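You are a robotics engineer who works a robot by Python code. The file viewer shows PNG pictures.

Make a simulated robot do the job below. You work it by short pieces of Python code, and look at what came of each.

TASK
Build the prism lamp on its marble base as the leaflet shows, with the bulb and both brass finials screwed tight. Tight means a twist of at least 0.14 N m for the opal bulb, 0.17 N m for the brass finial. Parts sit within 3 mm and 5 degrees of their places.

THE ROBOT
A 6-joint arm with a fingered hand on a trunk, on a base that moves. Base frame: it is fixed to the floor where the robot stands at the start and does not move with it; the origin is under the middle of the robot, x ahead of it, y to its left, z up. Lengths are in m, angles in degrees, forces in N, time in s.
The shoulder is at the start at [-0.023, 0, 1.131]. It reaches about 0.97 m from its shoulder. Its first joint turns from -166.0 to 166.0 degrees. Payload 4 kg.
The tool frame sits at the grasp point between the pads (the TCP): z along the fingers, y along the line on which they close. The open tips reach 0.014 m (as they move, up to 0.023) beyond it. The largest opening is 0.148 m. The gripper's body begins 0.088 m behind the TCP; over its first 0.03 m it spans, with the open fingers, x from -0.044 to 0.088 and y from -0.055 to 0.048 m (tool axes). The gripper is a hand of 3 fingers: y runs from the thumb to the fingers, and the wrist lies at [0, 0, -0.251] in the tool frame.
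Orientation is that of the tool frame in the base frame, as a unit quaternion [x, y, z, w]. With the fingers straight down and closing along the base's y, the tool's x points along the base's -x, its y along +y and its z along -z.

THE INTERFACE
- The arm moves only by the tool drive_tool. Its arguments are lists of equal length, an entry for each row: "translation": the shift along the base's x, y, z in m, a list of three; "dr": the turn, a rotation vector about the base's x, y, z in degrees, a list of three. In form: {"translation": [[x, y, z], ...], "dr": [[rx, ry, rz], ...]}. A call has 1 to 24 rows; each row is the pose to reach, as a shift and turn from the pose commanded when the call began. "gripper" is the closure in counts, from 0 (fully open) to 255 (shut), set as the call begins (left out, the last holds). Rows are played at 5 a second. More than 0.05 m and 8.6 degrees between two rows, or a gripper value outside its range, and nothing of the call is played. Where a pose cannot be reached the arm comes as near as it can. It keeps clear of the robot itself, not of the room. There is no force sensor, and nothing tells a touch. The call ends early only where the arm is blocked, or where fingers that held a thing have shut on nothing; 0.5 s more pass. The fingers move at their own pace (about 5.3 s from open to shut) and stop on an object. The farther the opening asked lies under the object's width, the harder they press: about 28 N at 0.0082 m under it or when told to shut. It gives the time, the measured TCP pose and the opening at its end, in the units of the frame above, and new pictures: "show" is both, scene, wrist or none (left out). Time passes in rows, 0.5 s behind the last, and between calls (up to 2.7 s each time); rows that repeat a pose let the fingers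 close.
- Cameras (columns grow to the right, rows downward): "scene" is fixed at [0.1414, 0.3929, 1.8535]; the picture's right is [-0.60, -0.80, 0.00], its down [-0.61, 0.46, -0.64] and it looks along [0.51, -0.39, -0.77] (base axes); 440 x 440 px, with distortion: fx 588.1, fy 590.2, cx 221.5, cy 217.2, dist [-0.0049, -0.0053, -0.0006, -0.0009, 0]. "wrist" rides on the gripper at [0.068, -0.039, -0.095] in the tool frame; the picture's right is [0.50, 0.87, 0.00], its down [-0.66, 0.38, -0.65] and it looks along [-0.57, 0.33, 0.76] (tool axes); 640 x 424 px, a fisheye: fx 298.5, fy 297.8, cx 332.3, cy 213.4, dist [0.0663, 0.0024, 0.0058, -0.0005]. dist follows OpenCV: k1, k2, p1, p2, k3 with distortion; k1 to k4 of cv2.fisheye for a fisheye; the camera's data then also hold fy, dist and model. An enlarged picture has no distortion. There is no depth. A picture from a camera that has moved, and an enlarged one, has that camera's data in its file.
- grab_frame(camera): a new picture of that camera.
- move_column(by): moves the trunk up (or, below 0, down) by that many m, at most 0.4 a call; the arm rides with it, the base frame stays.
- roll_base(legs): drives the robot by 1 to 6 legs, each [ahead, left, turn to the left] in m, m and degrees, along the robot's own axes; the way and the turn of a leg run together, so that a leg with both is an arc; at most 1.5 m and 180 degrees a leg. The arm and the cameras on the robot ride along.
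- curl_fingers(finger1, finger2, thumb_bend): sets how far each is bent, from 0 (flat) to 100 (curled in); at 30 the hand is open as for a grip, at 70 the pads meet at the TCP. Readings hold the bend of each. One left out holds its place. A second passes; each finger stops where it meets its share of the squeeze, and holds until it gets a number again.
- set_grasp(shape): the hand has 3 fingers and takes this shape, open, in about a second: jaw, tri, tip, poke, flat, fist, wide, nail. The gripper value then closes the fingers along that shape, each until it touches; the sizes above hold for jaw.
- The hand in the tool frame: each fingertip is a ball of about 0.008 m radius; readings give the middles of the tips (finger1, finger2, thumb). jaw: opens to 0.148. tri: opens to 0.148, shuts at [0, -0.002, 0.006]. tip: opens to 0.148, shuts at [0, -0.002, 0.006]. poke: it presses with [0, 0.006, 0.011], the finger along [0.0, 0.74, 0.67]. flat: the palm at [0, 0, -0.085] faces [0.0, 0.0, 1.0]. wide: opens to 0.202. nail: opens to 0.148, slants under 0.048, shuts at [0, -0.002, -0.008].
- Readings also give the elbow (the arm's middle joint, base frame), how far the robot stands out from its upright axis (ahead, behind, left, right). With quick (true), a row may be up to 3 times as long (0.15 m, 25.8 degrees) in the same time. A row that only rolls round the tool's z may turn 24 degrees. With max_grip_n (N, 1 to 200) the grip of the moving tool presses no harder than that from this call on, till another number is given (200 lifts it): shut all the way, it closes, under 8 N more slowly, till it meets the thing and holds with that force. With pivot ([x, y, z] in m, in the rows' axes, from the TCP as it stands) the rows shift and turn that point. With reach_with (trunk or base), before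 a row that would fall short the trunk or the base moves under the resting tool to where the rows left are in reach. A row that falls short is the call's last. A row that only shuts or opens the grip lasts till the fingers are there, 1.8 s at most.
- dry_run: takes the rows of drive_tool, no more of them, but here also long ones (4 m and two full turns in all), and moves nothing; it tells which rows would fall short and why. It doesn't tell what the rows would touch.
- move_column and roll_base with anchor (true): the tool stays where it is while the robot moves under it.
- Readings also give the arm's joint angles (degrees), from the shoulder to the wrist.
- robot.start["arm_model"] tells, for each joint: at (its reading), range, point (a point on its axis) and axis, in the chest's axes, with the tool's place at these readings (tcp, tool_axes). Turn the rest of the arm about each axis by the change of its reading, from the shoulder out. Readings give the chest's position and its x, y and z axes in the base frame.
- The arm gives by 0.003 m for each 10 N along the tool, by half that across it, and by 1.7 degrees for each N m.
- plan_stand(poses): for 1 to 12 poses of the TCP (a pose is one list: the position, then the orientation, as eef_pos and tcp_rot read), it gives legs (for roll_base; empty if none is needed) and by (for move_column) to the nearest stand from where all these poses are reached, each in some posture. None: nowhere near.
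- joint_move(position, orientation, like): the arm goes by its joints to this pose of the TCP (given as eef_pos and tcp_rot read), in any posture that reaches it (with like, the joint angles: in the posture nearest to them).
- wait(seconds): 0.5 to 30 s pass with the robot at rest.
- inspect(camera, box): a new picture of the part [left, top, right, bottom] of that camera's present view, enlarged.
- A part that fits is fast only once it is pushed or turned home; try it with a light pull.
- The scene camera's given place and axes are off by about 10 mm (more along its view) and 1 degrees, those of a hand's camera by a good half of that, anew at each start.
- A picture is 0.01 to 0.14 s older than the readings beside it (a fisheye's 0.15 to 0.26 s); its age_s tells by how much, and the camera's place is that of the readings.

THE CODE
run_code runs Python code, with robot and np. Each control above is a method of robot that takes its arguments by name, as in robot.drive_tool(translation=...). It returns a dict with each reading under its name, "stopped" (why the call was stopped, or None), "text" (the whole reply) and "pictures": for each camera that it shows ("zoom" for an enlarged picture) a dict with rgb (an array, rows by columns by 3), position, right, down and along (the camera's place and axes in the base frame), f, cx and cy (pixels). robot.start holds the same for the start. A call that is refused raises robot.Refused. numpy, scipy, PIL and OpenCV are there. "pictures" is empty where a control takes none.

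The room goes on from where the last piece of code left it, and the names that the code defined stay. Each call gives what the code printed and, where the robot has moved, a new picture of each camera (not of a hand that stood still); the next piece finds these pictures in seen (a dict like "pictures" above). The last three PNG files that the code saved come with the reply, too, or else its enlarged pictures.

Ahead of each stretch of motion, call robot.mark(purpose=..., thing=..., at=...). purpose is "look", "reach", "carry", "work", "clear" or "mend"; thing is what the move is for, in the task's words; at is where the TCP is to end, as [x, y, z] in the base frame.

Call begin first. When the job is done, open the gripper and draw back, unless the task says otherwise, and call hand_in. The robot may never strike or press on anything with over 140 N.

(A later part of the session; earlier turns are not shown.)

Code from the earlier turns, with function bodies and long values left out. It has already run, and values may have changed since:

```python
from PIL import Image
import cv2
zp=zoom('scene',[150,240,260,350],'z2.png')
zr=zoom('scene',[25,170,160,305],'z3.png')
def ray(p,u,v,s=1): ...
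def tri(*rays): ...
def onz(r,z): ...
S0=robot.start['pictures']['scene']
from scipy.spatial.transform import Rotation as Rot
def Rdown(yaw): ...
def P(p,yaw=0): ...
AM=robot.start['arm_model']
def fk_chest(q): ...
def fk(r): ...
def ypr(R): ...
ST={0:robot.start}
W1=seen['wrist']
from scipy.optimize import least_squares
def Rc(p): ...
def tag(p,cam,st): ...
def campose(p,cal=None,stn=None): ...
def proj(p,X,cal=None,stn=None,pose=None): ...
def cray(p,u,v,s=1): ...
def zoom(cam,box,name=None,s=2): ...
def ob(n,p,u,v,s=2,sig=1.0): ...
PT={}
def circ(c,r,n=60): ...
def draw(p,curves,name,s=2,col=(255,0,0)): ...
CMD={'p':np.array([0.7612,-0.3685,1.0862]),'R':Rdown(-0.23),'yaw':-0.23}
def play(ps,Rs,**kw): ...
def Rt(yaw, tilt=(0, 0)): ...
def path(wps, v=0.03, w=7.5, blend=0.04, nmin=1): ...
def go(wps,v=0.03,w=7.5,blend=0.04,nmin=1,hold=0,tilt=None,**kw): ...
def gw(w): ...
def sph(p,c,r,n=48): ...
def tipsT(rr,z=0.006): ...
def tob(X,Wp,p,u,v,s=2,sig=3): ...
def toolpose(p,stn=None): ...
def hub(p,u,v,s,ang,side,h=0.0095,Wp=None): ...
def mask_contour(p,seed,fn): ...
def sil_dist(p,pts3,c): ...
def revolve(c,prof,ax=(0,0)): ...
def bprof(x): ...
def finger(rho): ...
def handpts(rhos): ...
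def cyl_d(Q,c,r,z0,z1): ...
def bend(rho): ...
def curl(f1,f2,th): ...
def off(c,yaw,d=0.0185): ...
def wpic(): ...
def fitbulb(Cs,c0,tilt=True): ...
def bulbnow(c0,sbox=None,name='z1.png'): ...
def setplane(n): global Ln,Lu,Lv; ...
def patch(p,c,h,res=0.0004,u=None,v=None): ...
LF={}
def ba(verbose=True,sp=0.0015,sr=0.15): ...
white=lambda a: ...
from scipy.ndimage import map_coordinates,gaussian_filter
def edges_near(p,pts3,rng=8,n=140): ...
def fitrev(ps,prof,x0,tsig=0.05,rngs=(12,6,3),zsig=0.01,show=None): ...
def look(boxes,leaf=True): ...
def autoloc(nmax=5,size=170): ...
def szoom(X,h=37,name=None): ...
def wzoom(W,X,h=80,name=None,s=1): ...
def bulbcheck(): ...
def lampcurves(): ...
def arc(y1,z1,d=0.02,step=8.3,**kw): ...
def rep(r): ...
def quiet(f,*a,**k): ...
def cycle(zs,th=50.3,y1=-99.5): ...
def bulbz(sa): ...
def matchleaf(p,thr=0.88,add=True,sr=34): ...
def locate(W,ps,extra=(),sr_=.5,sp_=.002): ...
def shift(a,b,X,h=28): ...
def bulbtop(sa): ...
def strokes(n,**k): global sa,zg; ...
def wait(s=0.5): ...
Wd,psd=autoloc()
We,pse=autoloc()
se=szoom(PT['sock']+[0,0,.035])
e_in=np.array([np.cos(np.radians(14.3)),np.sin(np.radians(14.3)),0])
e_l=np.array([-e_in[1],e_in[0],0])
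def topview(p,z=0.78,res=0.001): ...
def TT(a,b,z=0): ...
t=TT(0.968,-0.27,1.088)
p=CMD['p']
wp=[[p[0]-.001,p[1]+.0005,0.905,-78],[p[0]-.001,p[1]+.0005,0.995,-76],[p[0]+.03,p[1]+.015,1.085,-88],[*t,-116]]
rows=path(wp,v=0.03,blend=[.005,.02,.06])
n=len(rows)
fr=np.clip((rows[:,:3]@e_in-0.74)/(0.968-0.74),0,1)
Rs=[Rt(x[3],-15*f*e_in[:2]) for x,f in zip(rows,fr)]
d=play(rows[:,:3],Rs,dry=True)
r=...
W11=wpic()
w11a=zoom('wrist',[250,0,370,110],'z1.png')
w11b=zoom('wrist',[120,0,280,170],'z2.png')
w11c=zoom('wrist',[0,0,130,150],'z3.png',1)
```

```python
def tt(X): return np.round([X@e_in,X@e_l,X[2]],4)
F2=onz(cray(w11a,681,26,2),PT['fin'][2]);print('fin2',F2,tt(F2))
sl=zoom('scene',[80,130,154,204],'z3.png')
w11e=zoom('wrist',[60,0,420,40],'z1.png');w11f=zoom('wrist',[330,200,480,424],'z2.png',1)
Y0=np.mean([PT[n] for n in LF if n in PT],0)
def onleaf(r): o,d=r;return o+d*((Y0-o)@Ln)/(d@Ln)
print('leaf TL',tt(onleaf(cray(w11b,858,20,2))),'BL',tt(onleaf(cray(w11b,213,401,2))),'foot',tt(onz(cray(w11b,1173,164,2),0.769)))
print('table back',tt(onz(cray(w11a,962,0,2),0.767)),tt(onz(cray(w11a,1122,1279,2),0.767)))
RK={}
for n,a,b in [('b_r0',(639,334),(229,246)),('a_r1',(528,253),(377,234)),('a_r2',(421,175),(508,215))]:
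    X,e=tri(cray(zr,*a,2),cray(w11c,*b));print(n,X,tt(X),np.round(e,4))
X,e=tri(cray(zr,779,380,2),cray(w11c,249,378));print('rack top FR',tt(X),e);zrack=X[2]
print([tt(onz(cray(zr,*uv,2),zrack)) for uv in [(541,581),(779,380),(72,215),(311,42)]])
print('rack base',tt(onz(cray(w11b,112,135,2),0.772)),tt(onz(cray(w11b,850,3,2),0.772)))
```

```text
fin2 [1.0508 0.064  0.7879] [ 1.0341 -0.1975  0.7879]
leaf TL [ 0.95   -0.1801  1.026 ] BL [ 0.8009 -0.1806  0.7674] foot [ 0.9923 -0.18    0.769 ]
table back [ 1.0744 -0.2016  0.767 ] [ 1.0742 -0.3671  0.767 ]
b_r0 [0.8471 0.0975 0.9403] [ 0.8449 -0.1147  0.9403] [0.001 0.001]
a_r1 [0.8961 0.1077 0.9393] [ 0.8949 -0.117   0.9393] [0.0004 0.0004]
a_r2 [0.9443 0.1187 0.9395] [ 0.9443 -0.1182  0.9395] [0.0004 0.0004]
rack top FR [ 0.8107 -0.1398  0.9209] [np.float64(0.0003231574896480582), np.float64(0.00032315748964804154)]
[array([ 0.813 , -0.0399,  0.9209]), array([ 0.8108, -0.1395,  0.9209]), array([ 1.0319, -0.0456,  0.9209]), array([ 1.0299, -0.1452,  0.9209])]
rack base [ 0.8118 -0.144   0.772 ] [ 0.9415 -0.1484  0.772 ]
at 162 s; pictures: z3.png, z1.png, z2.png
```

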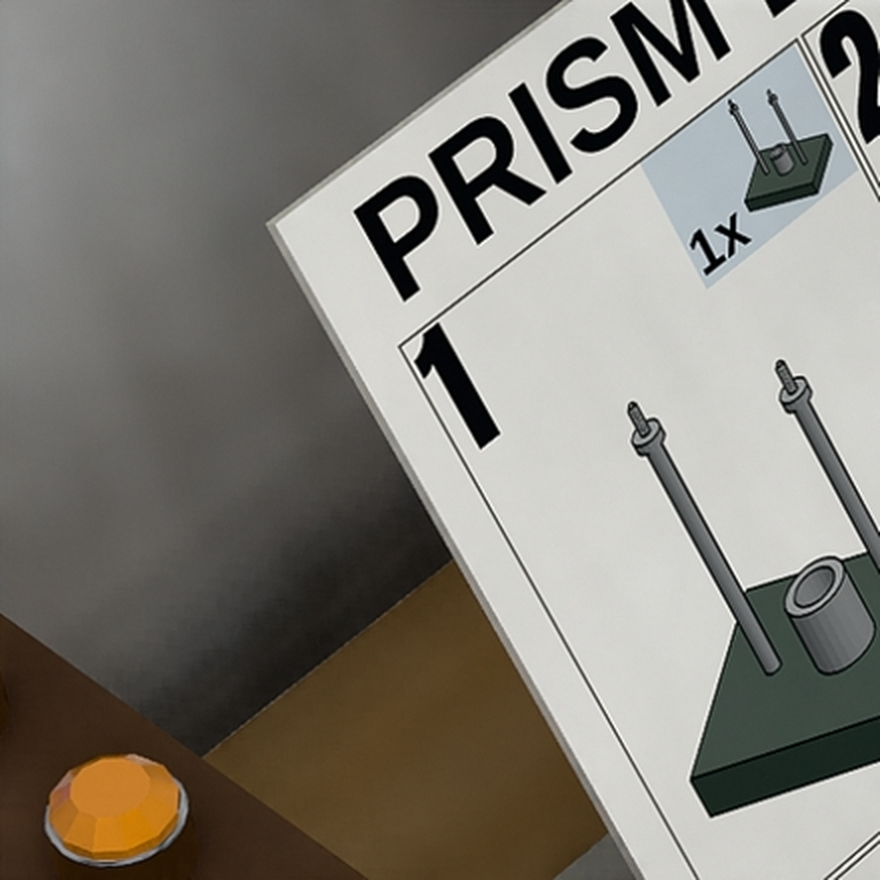

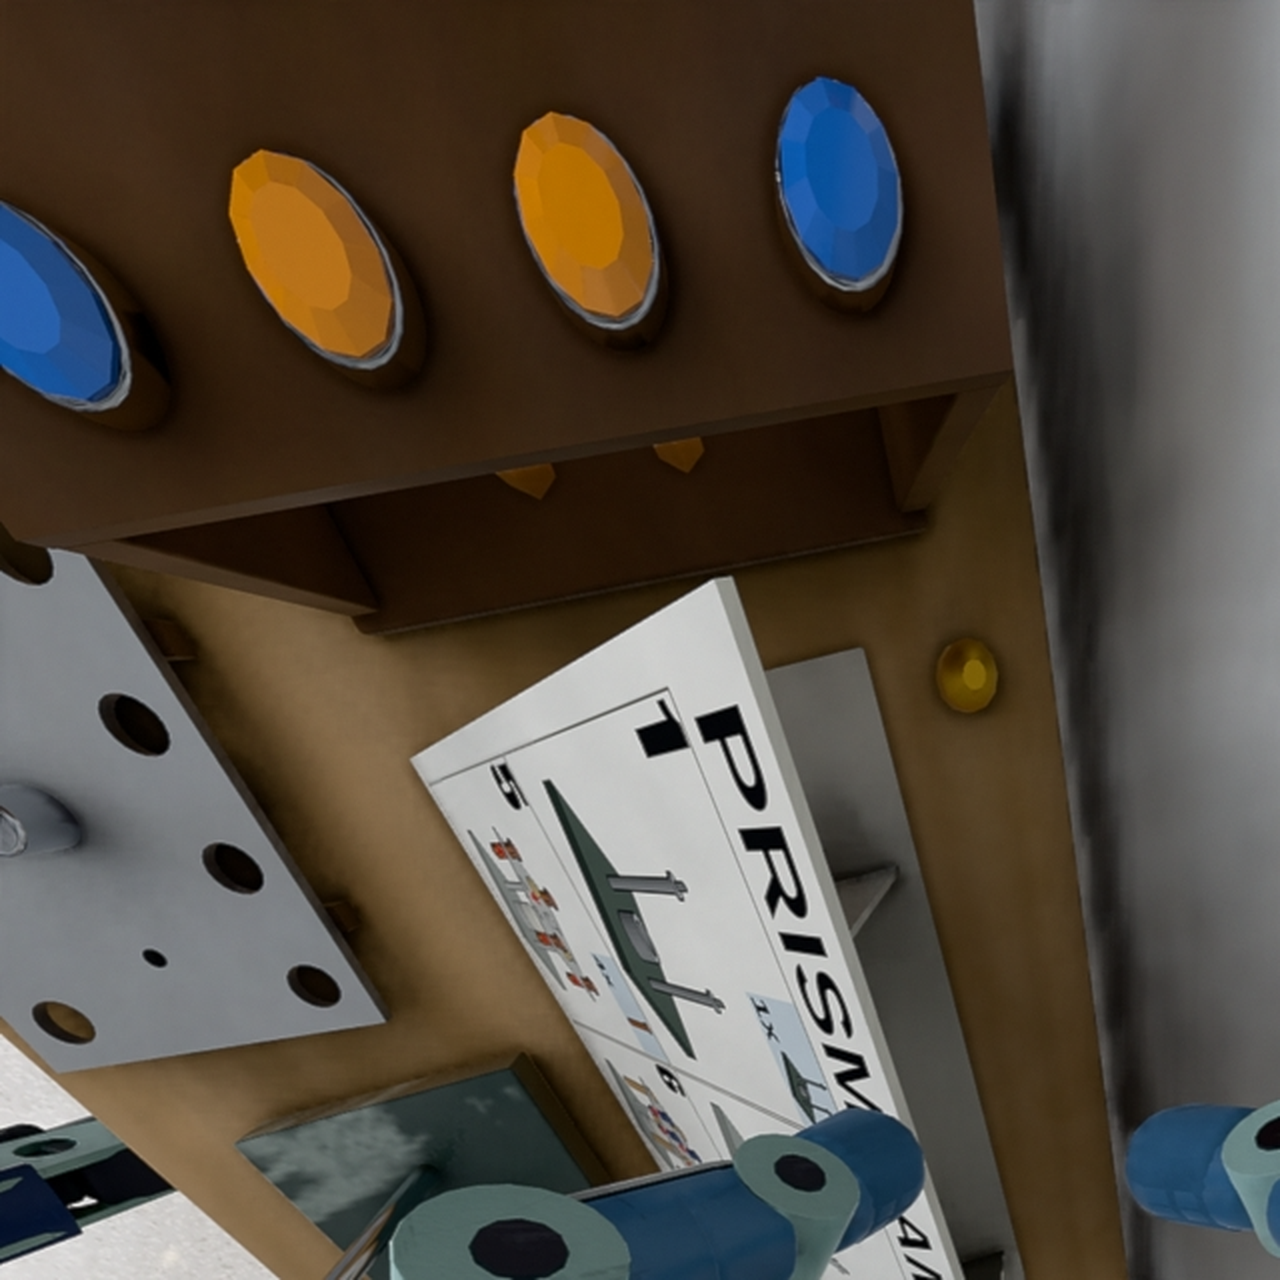

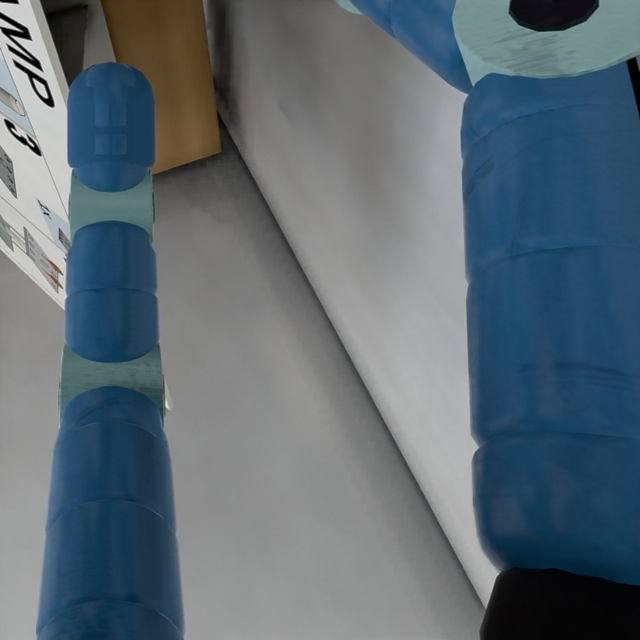

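```python
def tri2(*rs):
    A=np.zeros((2,2));b=np.zeros(2)
    for o,d in rs:
        d=d[:2]/np.linalg.norm(d[:2]);M=np.eye(2)-np.outer(d,d);A+=M;b+=M@o[:2]
    return np.r_[np.linalg.solve(A,b),0]
print('corner',tt(tri2(cray(w11f,470,578),cray(w11f,300,268),cray(S0,226,20),cray(W1,163,300))),tt(tri2(cray(w11f,470,578),cray(S0,226,20))),tt(tri2(cray(w11f,470,578),cray(W1,163,300))))
def joints_world(q,Cp,CR):
    R=np.eye(3);t=np.zeros(3);out=[]
    for a0,pt,ax,a in zip(AM['at'],AM['point'],AM['axis'],q):
        ax=np.array(ax);pt=np.array(pt);out.append((Cp+CR@(R@pt+t),CR@R@ax))
        if np.linalg.norm(ax)<.5: continue
        Rj=Rot.from_rotvec(ax/np.linalg.norm(ax)*np.radians(a-a0)).as_matrix();t=t+R@(pt-Rj@pt);R=R@Rj
    return out,Cp+CR@(R@np.array(AM['tcp'])+t),CR@R@np.array(AM['tool_axes']).T
rr=ST[109];J,pt_,Rt_=joints_world(rr['joint angles'],np.array(rr['chest position']),np.array(rr['chest axes']).T);print(rr['joint angles'])
for j in J: print(j)
sA=zoom('scene',[70,0,200,130],'z1.png');sB=zoom('scene',[140,0,330,130],'z2.png')
wp_=J[5][0];ax=Rt_[:,2]
def ring(c,a,r_):
    a=a/np.linalg.norm(a);u=np.cross(a,[.3,.5,.8]);u/=np.linalg.norm(u);v=np.cross(a,u);t=np.linspace(0,2*np.pi,40)[:,None];return c+r_*(np.cos(t)*u+np.sin(t)*v)
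R_,o_=toolpose(W11);dl=o_-pt_
cs=[ring(o_-h*ax,ax,r_) for h,r_ in((.09,.046),(.136,.03),(.16,.03),(.2,.04))]+[ring(wp_+dl+s*J[5][1],J[5][1],.04) for s in(-.04,0,.04)]+[ring(wp_+dl-s*J[4][1],J[4][1],.04) for s in(.07,.14,.21)]
draw(sA,cs,'z3.png')
```

```text
corner [ 1.0963 -0.7613  0.    ] [ 1.0968 -0.7607  0.    ] [ 1.0972 -0.7621  0.    ]
[-15.2, 41.4, 0.0, 51.3, -2.1, 65.4, 41.4]
(array([ 0.2887, -0.203 ,  0.9661]), array([-0.1266,  0.0005, -0.992 ]))
(array([ 0.3099, -0.2031,  1.1323]), array([-0.2571,  0.9658,  0.0333]))
(array([ 0.3918, -0.1839,  1.2068]), array([0., 0., 0.]))
(array([ 0.6068, -0.1316,  1.3522]), array([-0.2571,  0.9658,  0.0333]))
(array([ 0.7185, -0.1026,  1.3711]), array([ 0.9511,  0.2589, -0.1686]))
(array([ 0.942 , -0.0417,  1.3314]), array([-0.2632,  0.9648, -0.0028]))
(array([ 0.9594, -0.0372,  1.2638]), array([ 0.2488,  0.0651, -0.9664]))
at 162 s; pictures: z1.png, z2.png, z3.png
```

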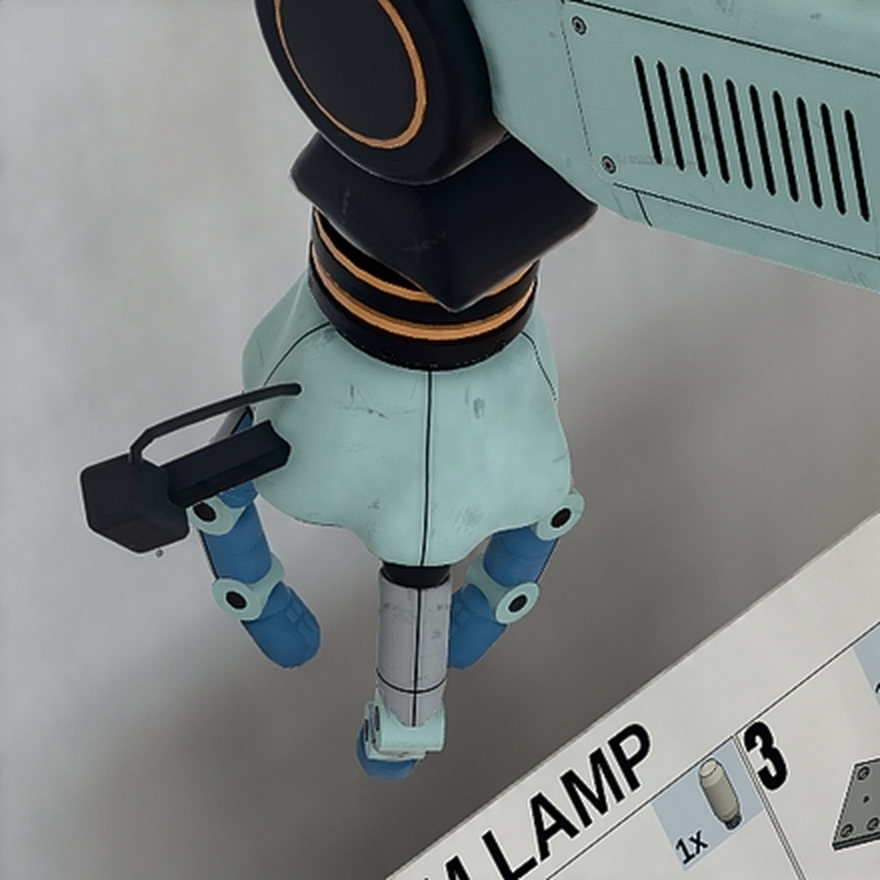

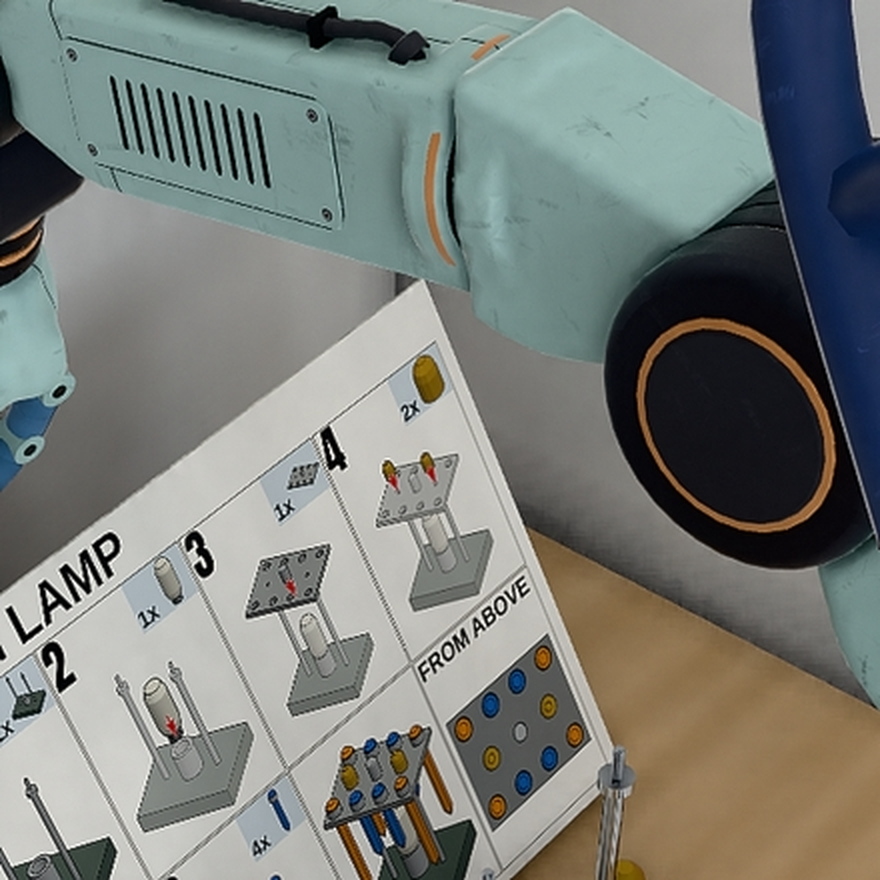

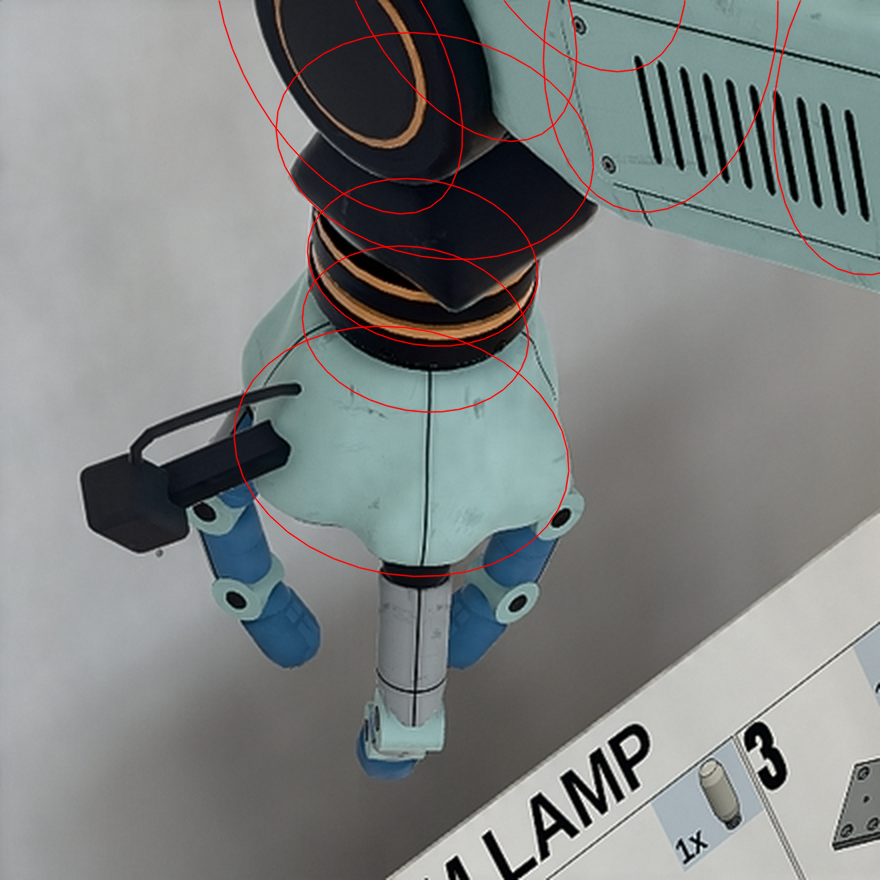

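```python
k=PT['knob']+[0.0015,0.0005,0]
wp=[[*TT(0.76,-0.2,1.075),-70],[k[0],k[1],0.90,-24],[k[0],k[1],0.8045,-22]]
rows=path(wp,v=0.034,blend=[.08,.04]);n=len(rows)
fr=np.clip((rows[:,:3]@e_in-0.74)/(0.968-0.74),0,1);Rs=[Rt(x[3],-15*f*e_in[:2]) for x,f in zip(rows,fr)]
print(n,np.c_[rows[:,:3]@e_in,rows[:,2]].T)
robot.mark(purpose='reach',thing='top plate',at=[k[0],k[1],0.8045])
r=play(list(rows[:,:3])+[rows[-1,:3]],Rs+[Rs[-1]],gripper=gw(0.036));CMD['yaw']=-22
HN=['H%d'%i for i in range(1,9)]
pc0=np.mean([PT[h] for h in HN],0);dv=sum(PT[a]-PT[b] for a,b in(('H4','H1'),('H8','H5')));pa0=np.degrees(np.arctan2(dv[1],dv[0]))-90
Rz=lambda a:Rot.from_euler('z',a,degrees=True)
print(pc0,pa0);
for h in HN+['hR','hL','knob','c1','c2','c3','c4']: print(h,Rz(-pa0).apply(PT[h]-pc0))
W12,ps=autoloc();_=szoom(PT['knob'],50,'z1.png')
```

```text
17 [[0.9553 0.93   0.8982 0.8665 0.8348 0.8044 0.7781 0.7562 0.7384 0.7242 0.7112 0.6982 0.6863 0.68   0.6791 0.6791 0.6791]
 [1.0872 1.0856 1.0836 1.0817 1.0796 1.0742 1.0629 1.0462 1.0241 0.9976 0.9695 0.9413 0.911  0.8782 0.8447 0.8179 0.8045]]
st 110 cmd [0.7008 0.0001 0.8045] [-22.   0.   0.]
  t 166.2  pos [0.6999, -0.0016, 0.8051] ypr [-21.9    0.02   0.11] fk [-22.02  -0.02   0.01] w 0.0359 J7 -31.6 bend [60.0, 60.0, 60.0]
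  EXTRA ["joints allow a turn about the tool's z of: [200.0, -140.0]"]
[ 0.6993 -0.0002  0.7832] 8.353612190968462
H1 [ 0.0478 -0.0689 -0.    ]
H2 [ 0.0478 -0.0229 -0.    ]
H3 [0.0478 0.023  0.    ]
H4 [0.0478 0.0688 0.    ]
H5 [-0.0479 -0.0689 -0.    ]
H6 [-0.0478 -0.023  -0.    ]
H7 [-0.0478  0.023   0.    ]
H8 [-0.0478  0.0689  0.    ]
hR [-0.     -0.0498 -0.    ]
hL [ 0.0001  0.0498 -0.0001]
knob [ 0.     -0.0002  0.0257]
c1 [ 0.066  -0.0875 -0.0002]
c2 [ 0.0655  0.0879 -0.0001]
c3 [-0.0658  0.0873 -0.0001]
c4 [-0.0657 -0.0876  0.0001]
cam-tool [ 0.6993 -0.0002  0.8044] [-22.04  -0.04   0.09]
located 18 / 18 rms 0.42 [ 0.6975 -0.0005  0.8065] [-22.03  -0.07   0.14] -cmd [-3.26 -0.56  2.04] [-0.03 -0.07  0.14]
at 166 s; pictures: scene, wrist, z1.png
```

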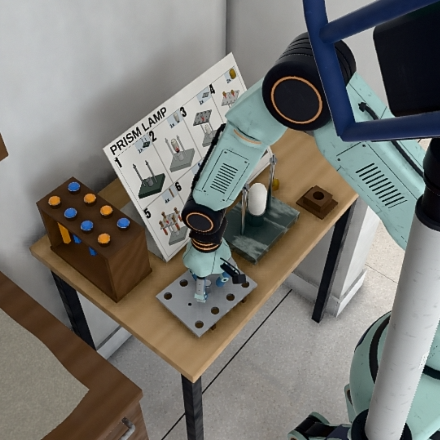

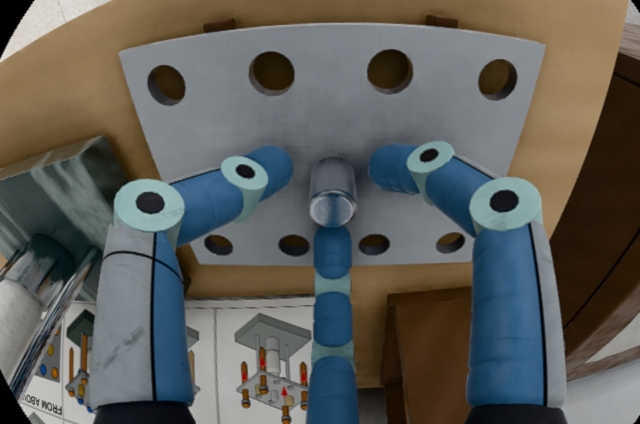

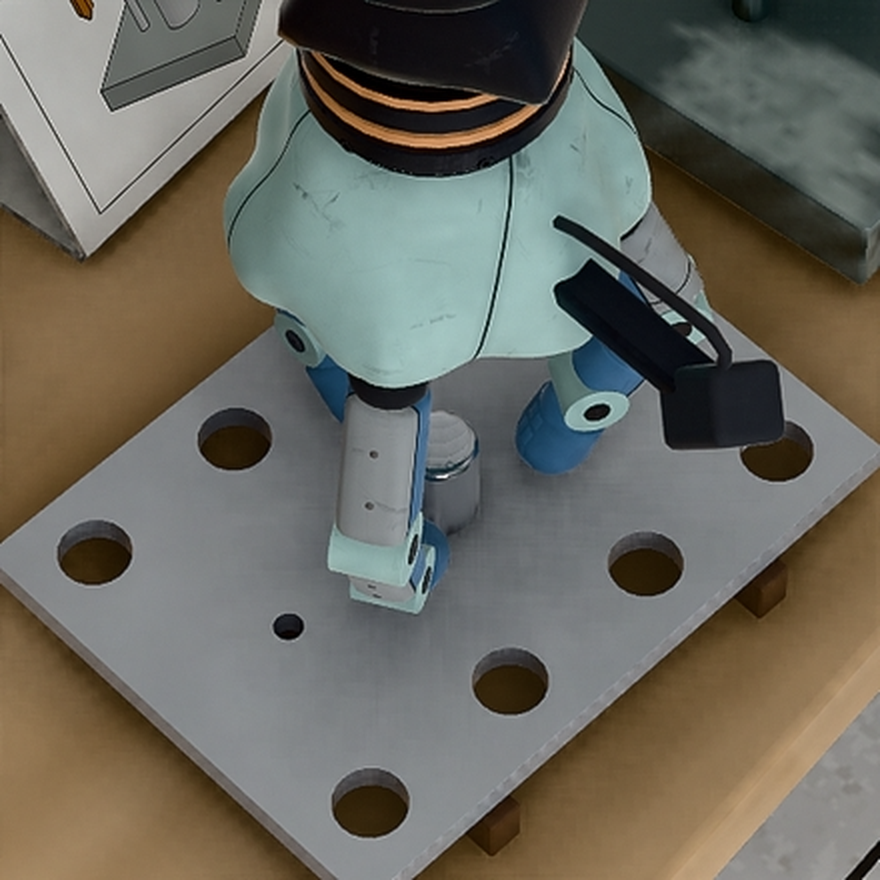

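```python
HL=np.array([[sx*0.0478,y,0] for sx in(1,-1) for y in(-0.0689,-0.02295,0.02295,0.0689)]);SH=np.array([[0,-.0498,0],[0,.0498,0]])
def pR(x): return Rot.from_rotvec([-x[4],x[3],0])*Rot.from_rotvec([0,0,x[5]])
def fitplate(ps,x0,rh=0.0088,show=None,rngs=(14,7,3),quietf=False):
    x=np.array(x0,float);a=np.linspace(0,2*np.pi,36,endpoint=False);U=np.c_[np.cos(a),np.sin(a),0*a]
    Pm=np.vstack([h+rh*U for h in HL]);Nm=np.vstack([U]*8)
    for rg in rngs:
        M=[]
        for p in ps:
            if 'sm' not in p: p['sm']=gaussian_filter(p['rgb'].astype(float),(.8,.8,0))
            R=pR(x);q=proj(p,R.apply(Pm)+x[:3]);tg=proj(p,R.apply(Pm+1e-4*np.cross([0,0,1],Nm))+x[:3])-q;tg/=np.linalg.norm(tg,axis=1)[:,None];nn=np.c_[tg[:,1],-tg[:,0]]
            nn*=np.sign(((proj(p,R.apply(Pm+1e-4*Nm)+x[:3])-q)*nn).sum(1))[:,None]
            k=np.arange(-rg,rg+.01,.25);Q=q[:,None]+k[None,:,None]*nn[:,None]
            I=map_coordinates(p['sm'].mean(2),[Q[...,1],Q[...,0]],order=1,mode='nearest');g=I[:,4:]-I[:,:-4]
            pk=(g>=np.roll(g,1,1))&(g>=np.roll(g,-1,1))&(g>np.maximum(5,.4*g.max(1))[:,None]);i=g.shape[1]-1-pk[:,::-1].argmax(1)
            ok=pk.any(1)&(q.min(1)>rg)&(q.max(1)<p['rgb'].shape[0]-rg)&(i>0)&(i<g.shape[1]-1)
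            M.append((p,ok,(q+k[2:-2][i][:,None]*nn)[ok],nn[ok]))
        f=lambda y:np.concatenate([((proj(p,pR(y).apply(Pm[ok]+y[6]*Nm[ok])+y[:3])-e)*nn).sum(1) for p,ok,e,nn in M]+[(y[:6]-x0)/[.005,.005,.005,.05,.05,.05]])
        s=least_squares(f,np.r_[x,0],x_scale=1e-3,loss='cauchy',f_scale=max(.5,rg/7));x=s.x[:6]
    print('plate',x[:3],'lean/yaw',np.degrees(x[3:]),'dr',round(s.x[6]*1e3,2),'n',len(s.fun),'med',round(np.median(np.abs(s.fun)),2))
    if show:
        for p,nm in zip(ps,show):
            if nm: draw(p,[pR(x).apply(circ(h,rh))+x[:3] for h in HL]+[pR(x).apply(circ(h,.0035))+x[:3] for h in SH],nm,1 if p['cam']=='w' else 2)
    return x
def platezooms(): return [zoom('wrist',b) for b in([135,35,310,120],[355,35,530,120],[190,215,320,275],[345,215,475,275])]
PX0=np.r_[pc0,0,0,np.radians(pa0)]
pz12=platezooms();x=fitplate(pz12,PX0);x=fitplate([zp],PX0)
p=CMD['p']+[0.0018,0.0003,-0.002]
r=play([p]*2,[CMD['R']]*2,gripper=255,max_grip_n=30);print(r['fingertips'])
W13,ps13=autoloc();pz13=platezooms();x=fitplate(pz13,PX0,show=['z1.png',None,'z2.png'])
```

```text
plate [ 0.6998 -0.0003  0.7827] lean/yaw [-0.199  -0.0873  8.3306] dr 0.27 n 190 med 0.25
plate [ 0.6995 -0.0004  0.7828] lean/yaw [-0.135  -0.2802  8.4015] dr 0.26 n 294 med 0.15
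st 111 cmd [0.7026 0.0004 0.8025] [-22.   0.   0.]
  t 167.0  pos [0.701, -0.0004, 0.8038] ypr [-21.9    0.02   0.11] fk [-22.11  -0.01   0.02] w 0.0153 J7 -31.6 bend [64.0, 65.0, 67.0]
  EXTRA ["joints allow a turn about the tool's z of: [200.0, -140.0]"]
[[0.0161, 0.0093, 0.0054], [-0.014, 0.0077, 0.0061], [0.0, -0.0165, 0.0071]]
cam-tool [ 0.7001 -0.0008  0.8031] [-22.06   0.04   0.09]
located 16 / 16 rms 0.31 [ 0.6999 -0.0007  0.8043] [-22.04  -0.12   0.11] -cmd [-2.66 -1.09  1.82] [-0.04 -0.12  0.11]
plate [ 0.6997 -0.0002  0.7828] lean/yaw [-0.1821 -0.0869  8.3246] dr 0.27 n 146 med 0.2
at 167 s; pictures: scene, wrist, z1.png, z2.png
```

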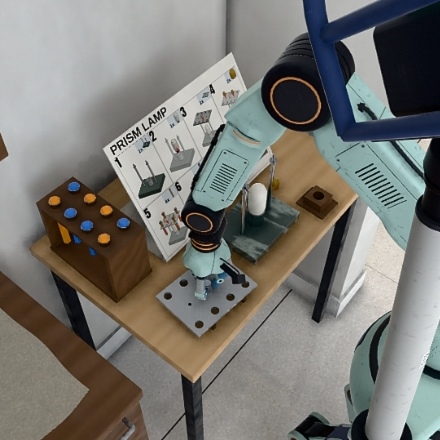

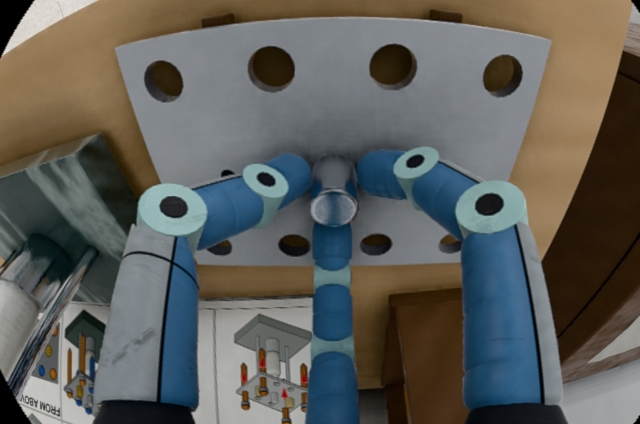

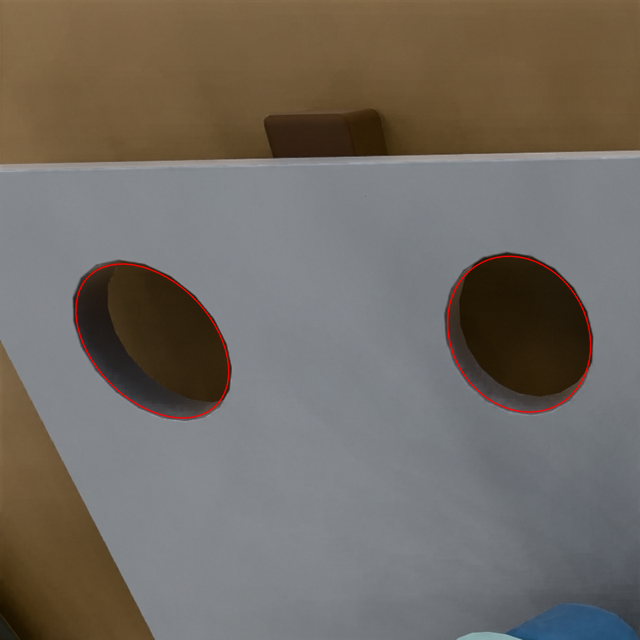

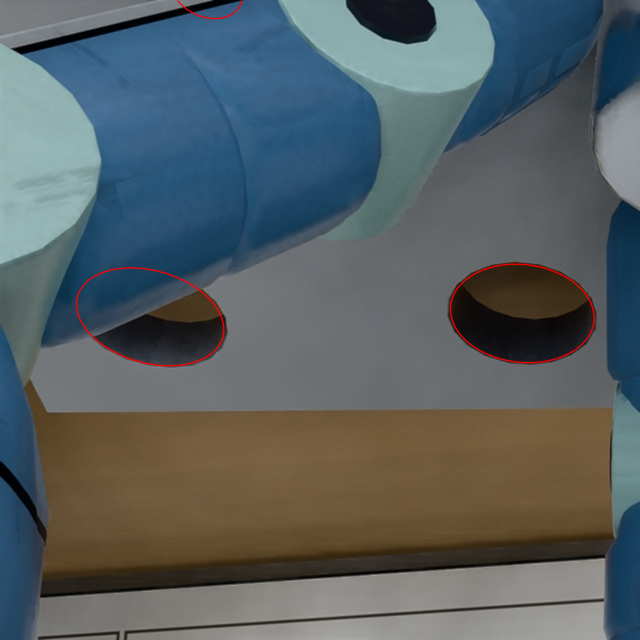

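```python
LC=(PT['studR']+PT['studL'])/2;dv=PT['studL']-PT['studR'];LA=np.degrees(np.arctan2(dv[1],dv[0]))-90;print(LC,LA)
def plate_in_tool(W,x): R_,o_=toolpose(W);return R_.T@(x[:3]-o_),R_.T@pR(x).as_matrix()
def plate_from_tool(W,pt):
    R_,o_=toolpose(W);R=R_@pt[1];return np.r_[R_@pt[0]+o_,R[0,2],R[1,2],np.arctan2(R[1,0],R[0,0])]
PIT=plate_in_tool(W13,x);print(PIT[0],np.degrees(PIT[1][:2,2]))
robot.mark(purpose='carry',thing='top plate',at=[LC[0],LC[1],0.978])
p=CMD['p']
r=go([[p[0],p[1],0.85,-22]],v=0.012)
W=wpic();pz=platezooms();x=fitplate(pz,plate_from_tool(W,PIT),rh=.00905,rngs=(24,12,6,3));PIT=plate_in_tool(W,x);print(PIT[0],np.degrees(PIT[1][:2,2]))
if r['width']>0.012 and PIT[0][2]<0.0235 and np.abs(np.degrees(x[3:5])).max()<3:
    r=go([[p[0],p[1],1.035,-20],[LC[0]+.0015,LC[1],1.035,-16.1],[LC[0]+.0015,LC[1],1.004,-16.1]],v=0.022,blend=[.05,.02],hold=1)
    W14,ps14=autoloc();pz14=platezooms();x=fitplate(pz14,plate_from_tool(W14,PIT),rh=.00905,rngs=(24,12,6,3));PIT=plate_in_tool(W14,x);print(PIT[0],np.degrees(PIT[1][:2,2]))
    s14=szoom(x[:3],60);xs=fitplate([s14],x,rh=.00905,rngs=(6,3),show=['z1.png'])
```

```text
[ 0.7806 -0.1991  0.9677] 14.316311004450867
[0.0004 0.0004 0.0215] [-0.0141 -0.2022]
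st 112 cmd [0.7026 0.0004 0.85  ] [-22.   0.   0.]
  t 168.5  pos [0.7028, 0.0001, 0.8492] ypr [-21.9    0.02   0.11] fk [-22.09  -0.06   0.  ] w 0.0139 J7 -33.4 bend [66.0, 67.0, 66.0]
  EXTRA ["joints allow a turn about the tool's z of: [200.0, -140.0]"]
cam-tool [0.7016 0.0008 0.8477] [-21.99  -0.07   0.06]
plate [0.7017 0.0019 0.8269] lean/yaw [-0.7539  0.7121  9.0625] dr 0.07 n 228 med 0.32
[0.0004 0.001  0.0208] [0.8792 0.3499]
st 113 cmd [ 0.7821 -0.1991  1.004 ] [-16.1   0.    0. ]
  t 173.3  pos [0.7837, -0.1991, 1.0046] ypr [-15.98   0.08  -0.24] fk [-15.97   0.18  -0.28] w 0.014 J7 -74.0 bend [66.0, 67.0, 66.0]
  EXTRA ["joints allow a turn about the tool's z of: [240.0, -100.0]"]
cam-tool [ 0.7839 -0.1978  1.0047] [-15.96   0.11  -0.23]
located 12 / 12 rms 0.3 [ 0.782  -0.1982  1.0051] [-15.96   0.07  -0.25] -cmd [-0.16  0.94  1.07] [ 0.14  0.07 -0.25]
plate [ 0.7818 -0.197   0.9843] lean/yaw [-0.6968  0.2833 15.9242] dr 0.09 n 190 med 0.36
[0.0005 0.001  0.0208] [0.8864 0.2966]
plate [ 0.781  -0.1965  0.9851] lean/yaw [-0.5624  0.2485 15.9456] dr -0.02 n 184 med 0.19
at 173 s; pictures: scene, wrist, z1.png
```

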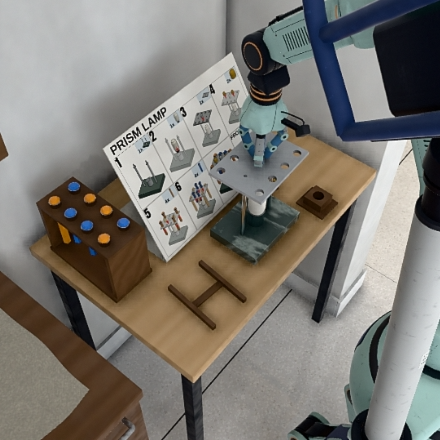

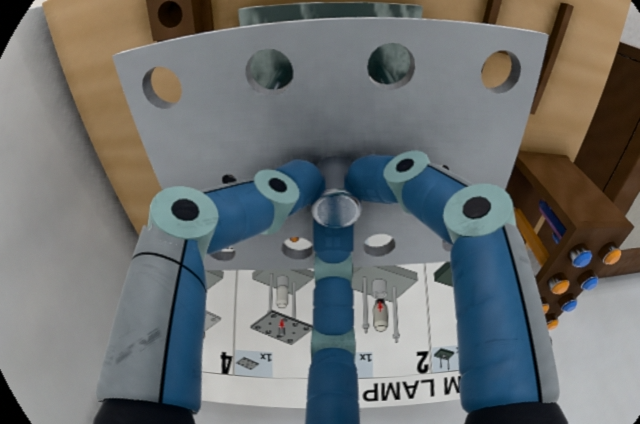

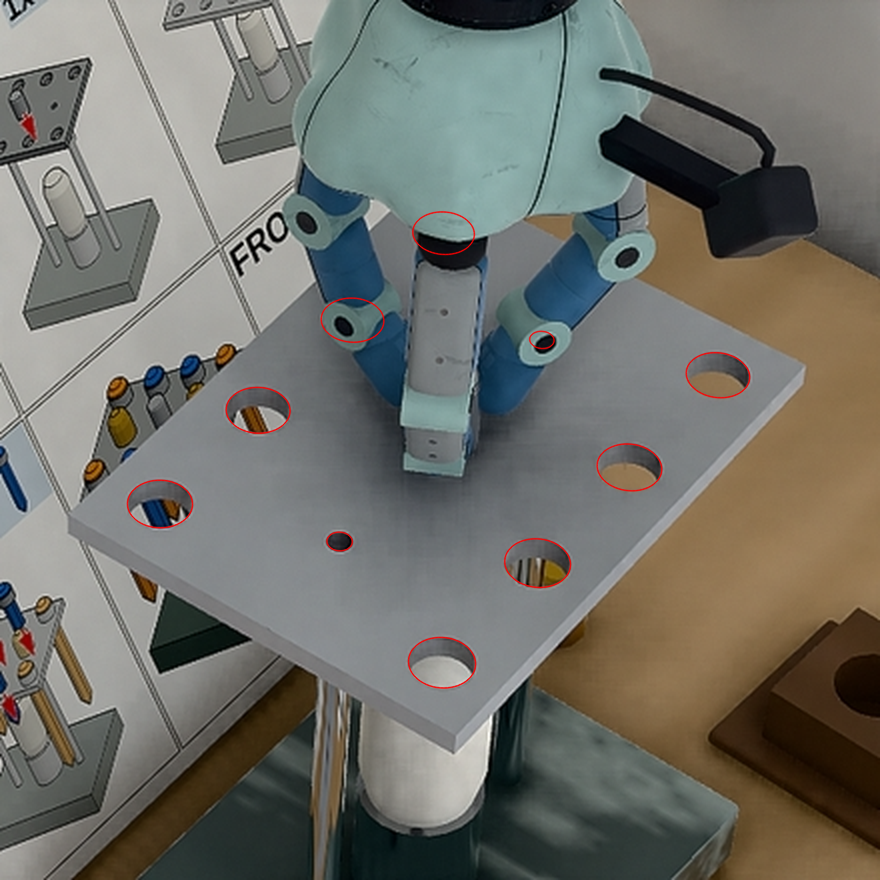

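```python
def platecheck(name='z1.png'):
    global PIT
    W,ps=autoloc();pz=platezooms();x=fitplate(pz,plate_from_tool(W,PIT),rh=.00905,rngs=(24,12,6,3));PIT=plate_in_tool(W,x)
    s=szoom(x[:3],60);xs=fitplate([s],x,rh=.00905,rngs=(6,3),show=[name]);d=xs[:3]-campose(s)[1];xs[:3]+=d*(x[2]-xs[2])/d[2]
    print('err wrist',np.round((x[:2]-LC[:2])*1e3,2),'scene',np.round((xs[:2]-LC[:2])*1e3,2),'yaw',np.degrees([x[5],xs[5]])-LA,'in tool',PIT[0]);return x,xs
p=CMD['p']+[-0.0010,-0.0022,-0.0058]
r=go([[*p,CMD['yaw']-1.62]],v=0.003,tilt=(0.55,-0.35),hold=1)
x,xs=platecheck()
```

```text
st 114 cmd [ 0.7811 -0.2013  0.9982] [-17.72   0.55  -0.35]
  t 174.5  pos [0.7816, -0.2022, 0.9982] ypr [-17.72   0.48  -0.65] fk [-17.71   0.47  -0.58] w 0.014 J7 -73.2 bend [66.0, 67.0, 66.0]
  EXTRA ["joints allow a turn about the tool's z of: [240.0, -100.0]"]
cam-tool [ 0.7809 -0.2018  0.9974] [-17.64   0.54  -0.57]
located 19 / 19 rms 0.32 [ 0.7802 -0.2014  0.9986] [-17.46   0.49  -0.55] -cmd [-0.9  -0.08  0.42] [ 0.26 -0.06 -0.2 ]
plate [ 0.78   -0.2002  0.9779] lean/yaw [-0.2292  0.0123 14.1015] dr 0.07 n 201 med 0.38
plate [ 0.7789 -0.1999  0.9782] lean/yaw [-0.0276 -0.0256 13.9376] dr 0.0 n 188 med 0.19
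err wrist [-0.69 -1.04] scene [-1.49 -1.03] yaw [-0.2149 -0.3787] in tool [0.0004 0.001  0.0207]
at 175 s; pictures: scene, wrist, z1.png
```

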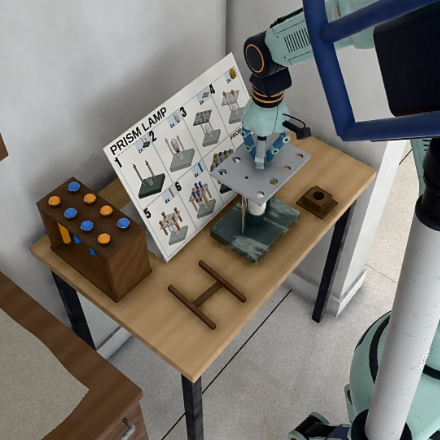

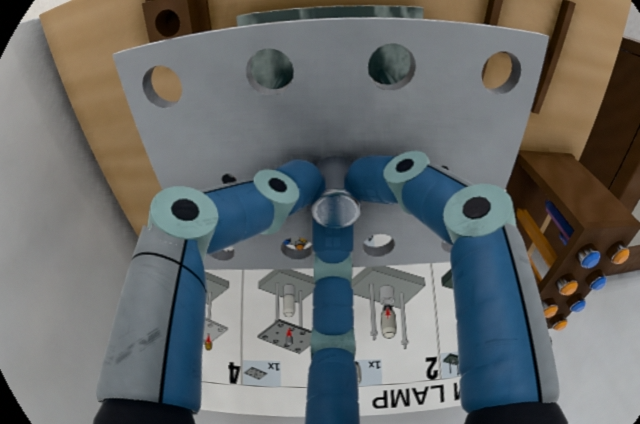

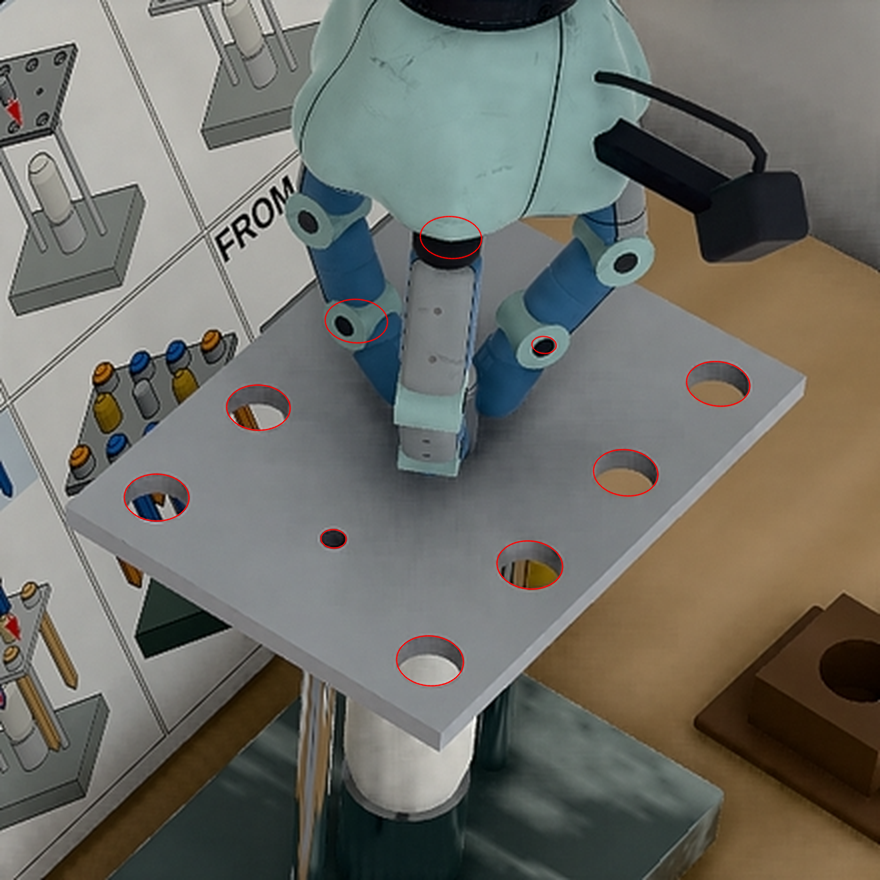

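```python
p=CMD['p']+[0.0009,0.0009,0];R=Rz(0.3)*CMD['R'];CMD['yaw']+=.3
r=play([p-[0,0,z] for z in(0.0005,0.0015,0.0035,0.0055,0.006)],[R]*5)
x,xs=platecheck()
```

```text
st 115 cmd [ 0.782  -0.2004  0.9922] [-17.42   0.55  -0.35]
  t 175.6  pos [0.7822, -0.2005, 0.9912] ypr [-17.6    0.48  -0.65] fk [-17.72   0.47  -0.59] w 0.0139 J7 -73.0 bend [66.0, 67.0, 66.0]
  EXTRA ["joints allow a turn about the tool's z of: [240.0, -100.0]"]
cam-tool [ 0.7822 -0.1988  0.99  ] [-17.57   0.63  -0.52]
located 16 / 16 rms 0.45 [ 0.7802 -0.2002  0.993 ] [-17.55   0.55  -0.53] -cmd [-1.81  0.27  0.8 ] [-0.13  0.   -0.18]
plate [ 0.7799 -0.1989  0.9722] lean/yaw [-0.1321  0.0316 14.0286] dr 0.08 n 193 med 0.33
plate [ 0.7798 -0.1984  0.9713] lean/yaw [-0.046  -0.0403 13.9637] dr -0.03 n 184 med 0.17
err wrist [-0.71  0.22] scene [-1.53  1.28] yaw [-0.2877 -0.3526] in tool [0.0004 0.001  0.0208]
at 176 s; pictures: scene, wrist, z1.png
```

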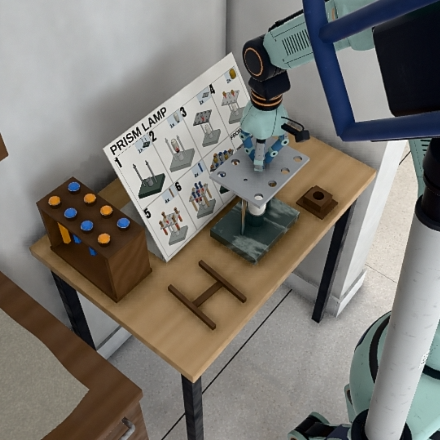

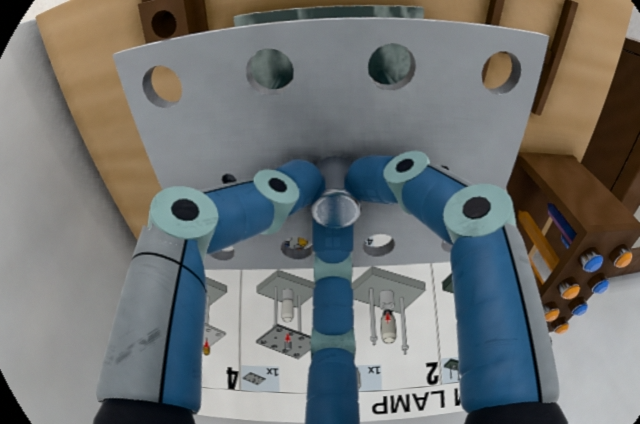

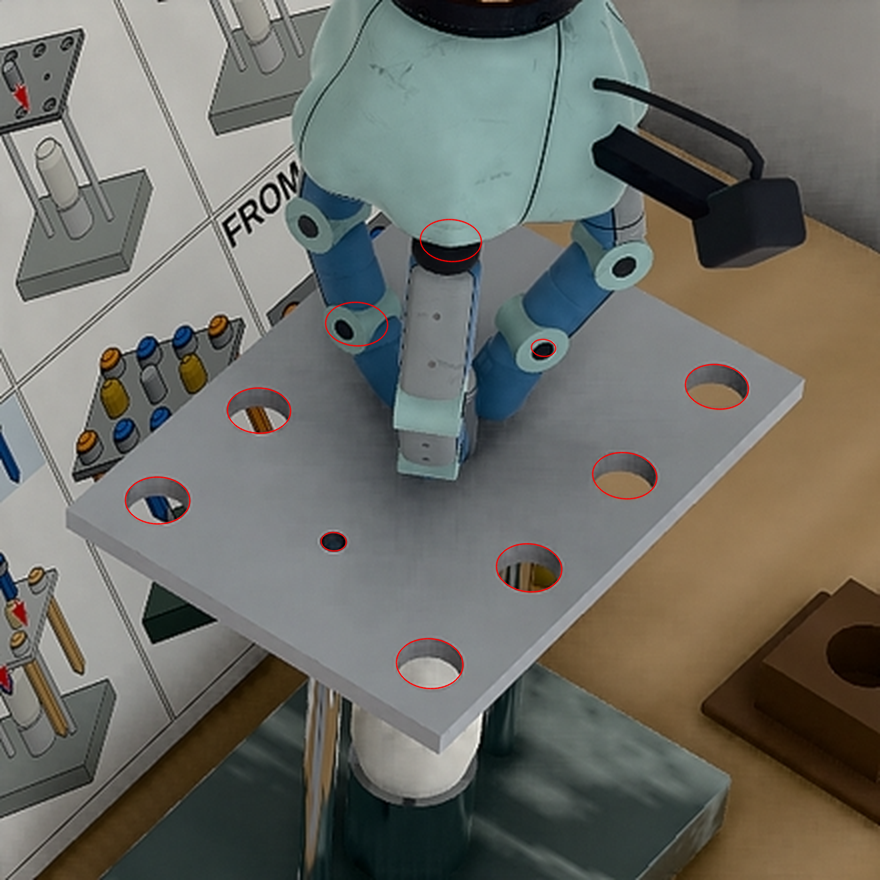

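```python
p=CMD['p']+[0.0004,0,-0.0142]
r=go([[*p,CMD['yaw']+.1]],v=0.004,hold=1)
x,xs=platecheck()
```

```text
st 116 cmd [ 0.7824 -0.2004  0.978 ] [-17.32   0.55  -0.35]
  t 177.1  pos [0.7823, -0.2012, 0.978] ypr [-17.02   0.61  -0.56] fk [-17.06   0.64  -0.49] w 0.0141 J7 -73.7 bend [66.0, 67.0, 66.0]
  EXTRA ["joints allow a turn about the tool's z of: [240.0, -100.0]"]
cam-tool [ 0.782  -0.2014  0.9781] [-17.21   0.65  -0.42]
located 17 / 17 rms 0.37 [ 0.7807 -0.2015  0.9793] [-17.08   0.66  -0.5 ] -cmd [-1.74 -1.07  1.27] [ 0.24  0.11 -0.15]
plate [ 0.7803 -0.2005  0.9586] lean/yaw [-0.0822 -0.1564 14.3836] dr 0.07 n 206 med 0.32
plate [ 0.7797 -0.1997  0.9592] lean/yaw [-0.1082 -0.2232 14.3716] dr -0.03 n 185 med 0.2
err wrist [-0.33 -1.34] scene [-0.5  -1.04] yaw [0.0673 0.0553] in tool [0.0004 0.0008 0.0207]
at 177 s; pictures: scene, wrist, z1.png
```

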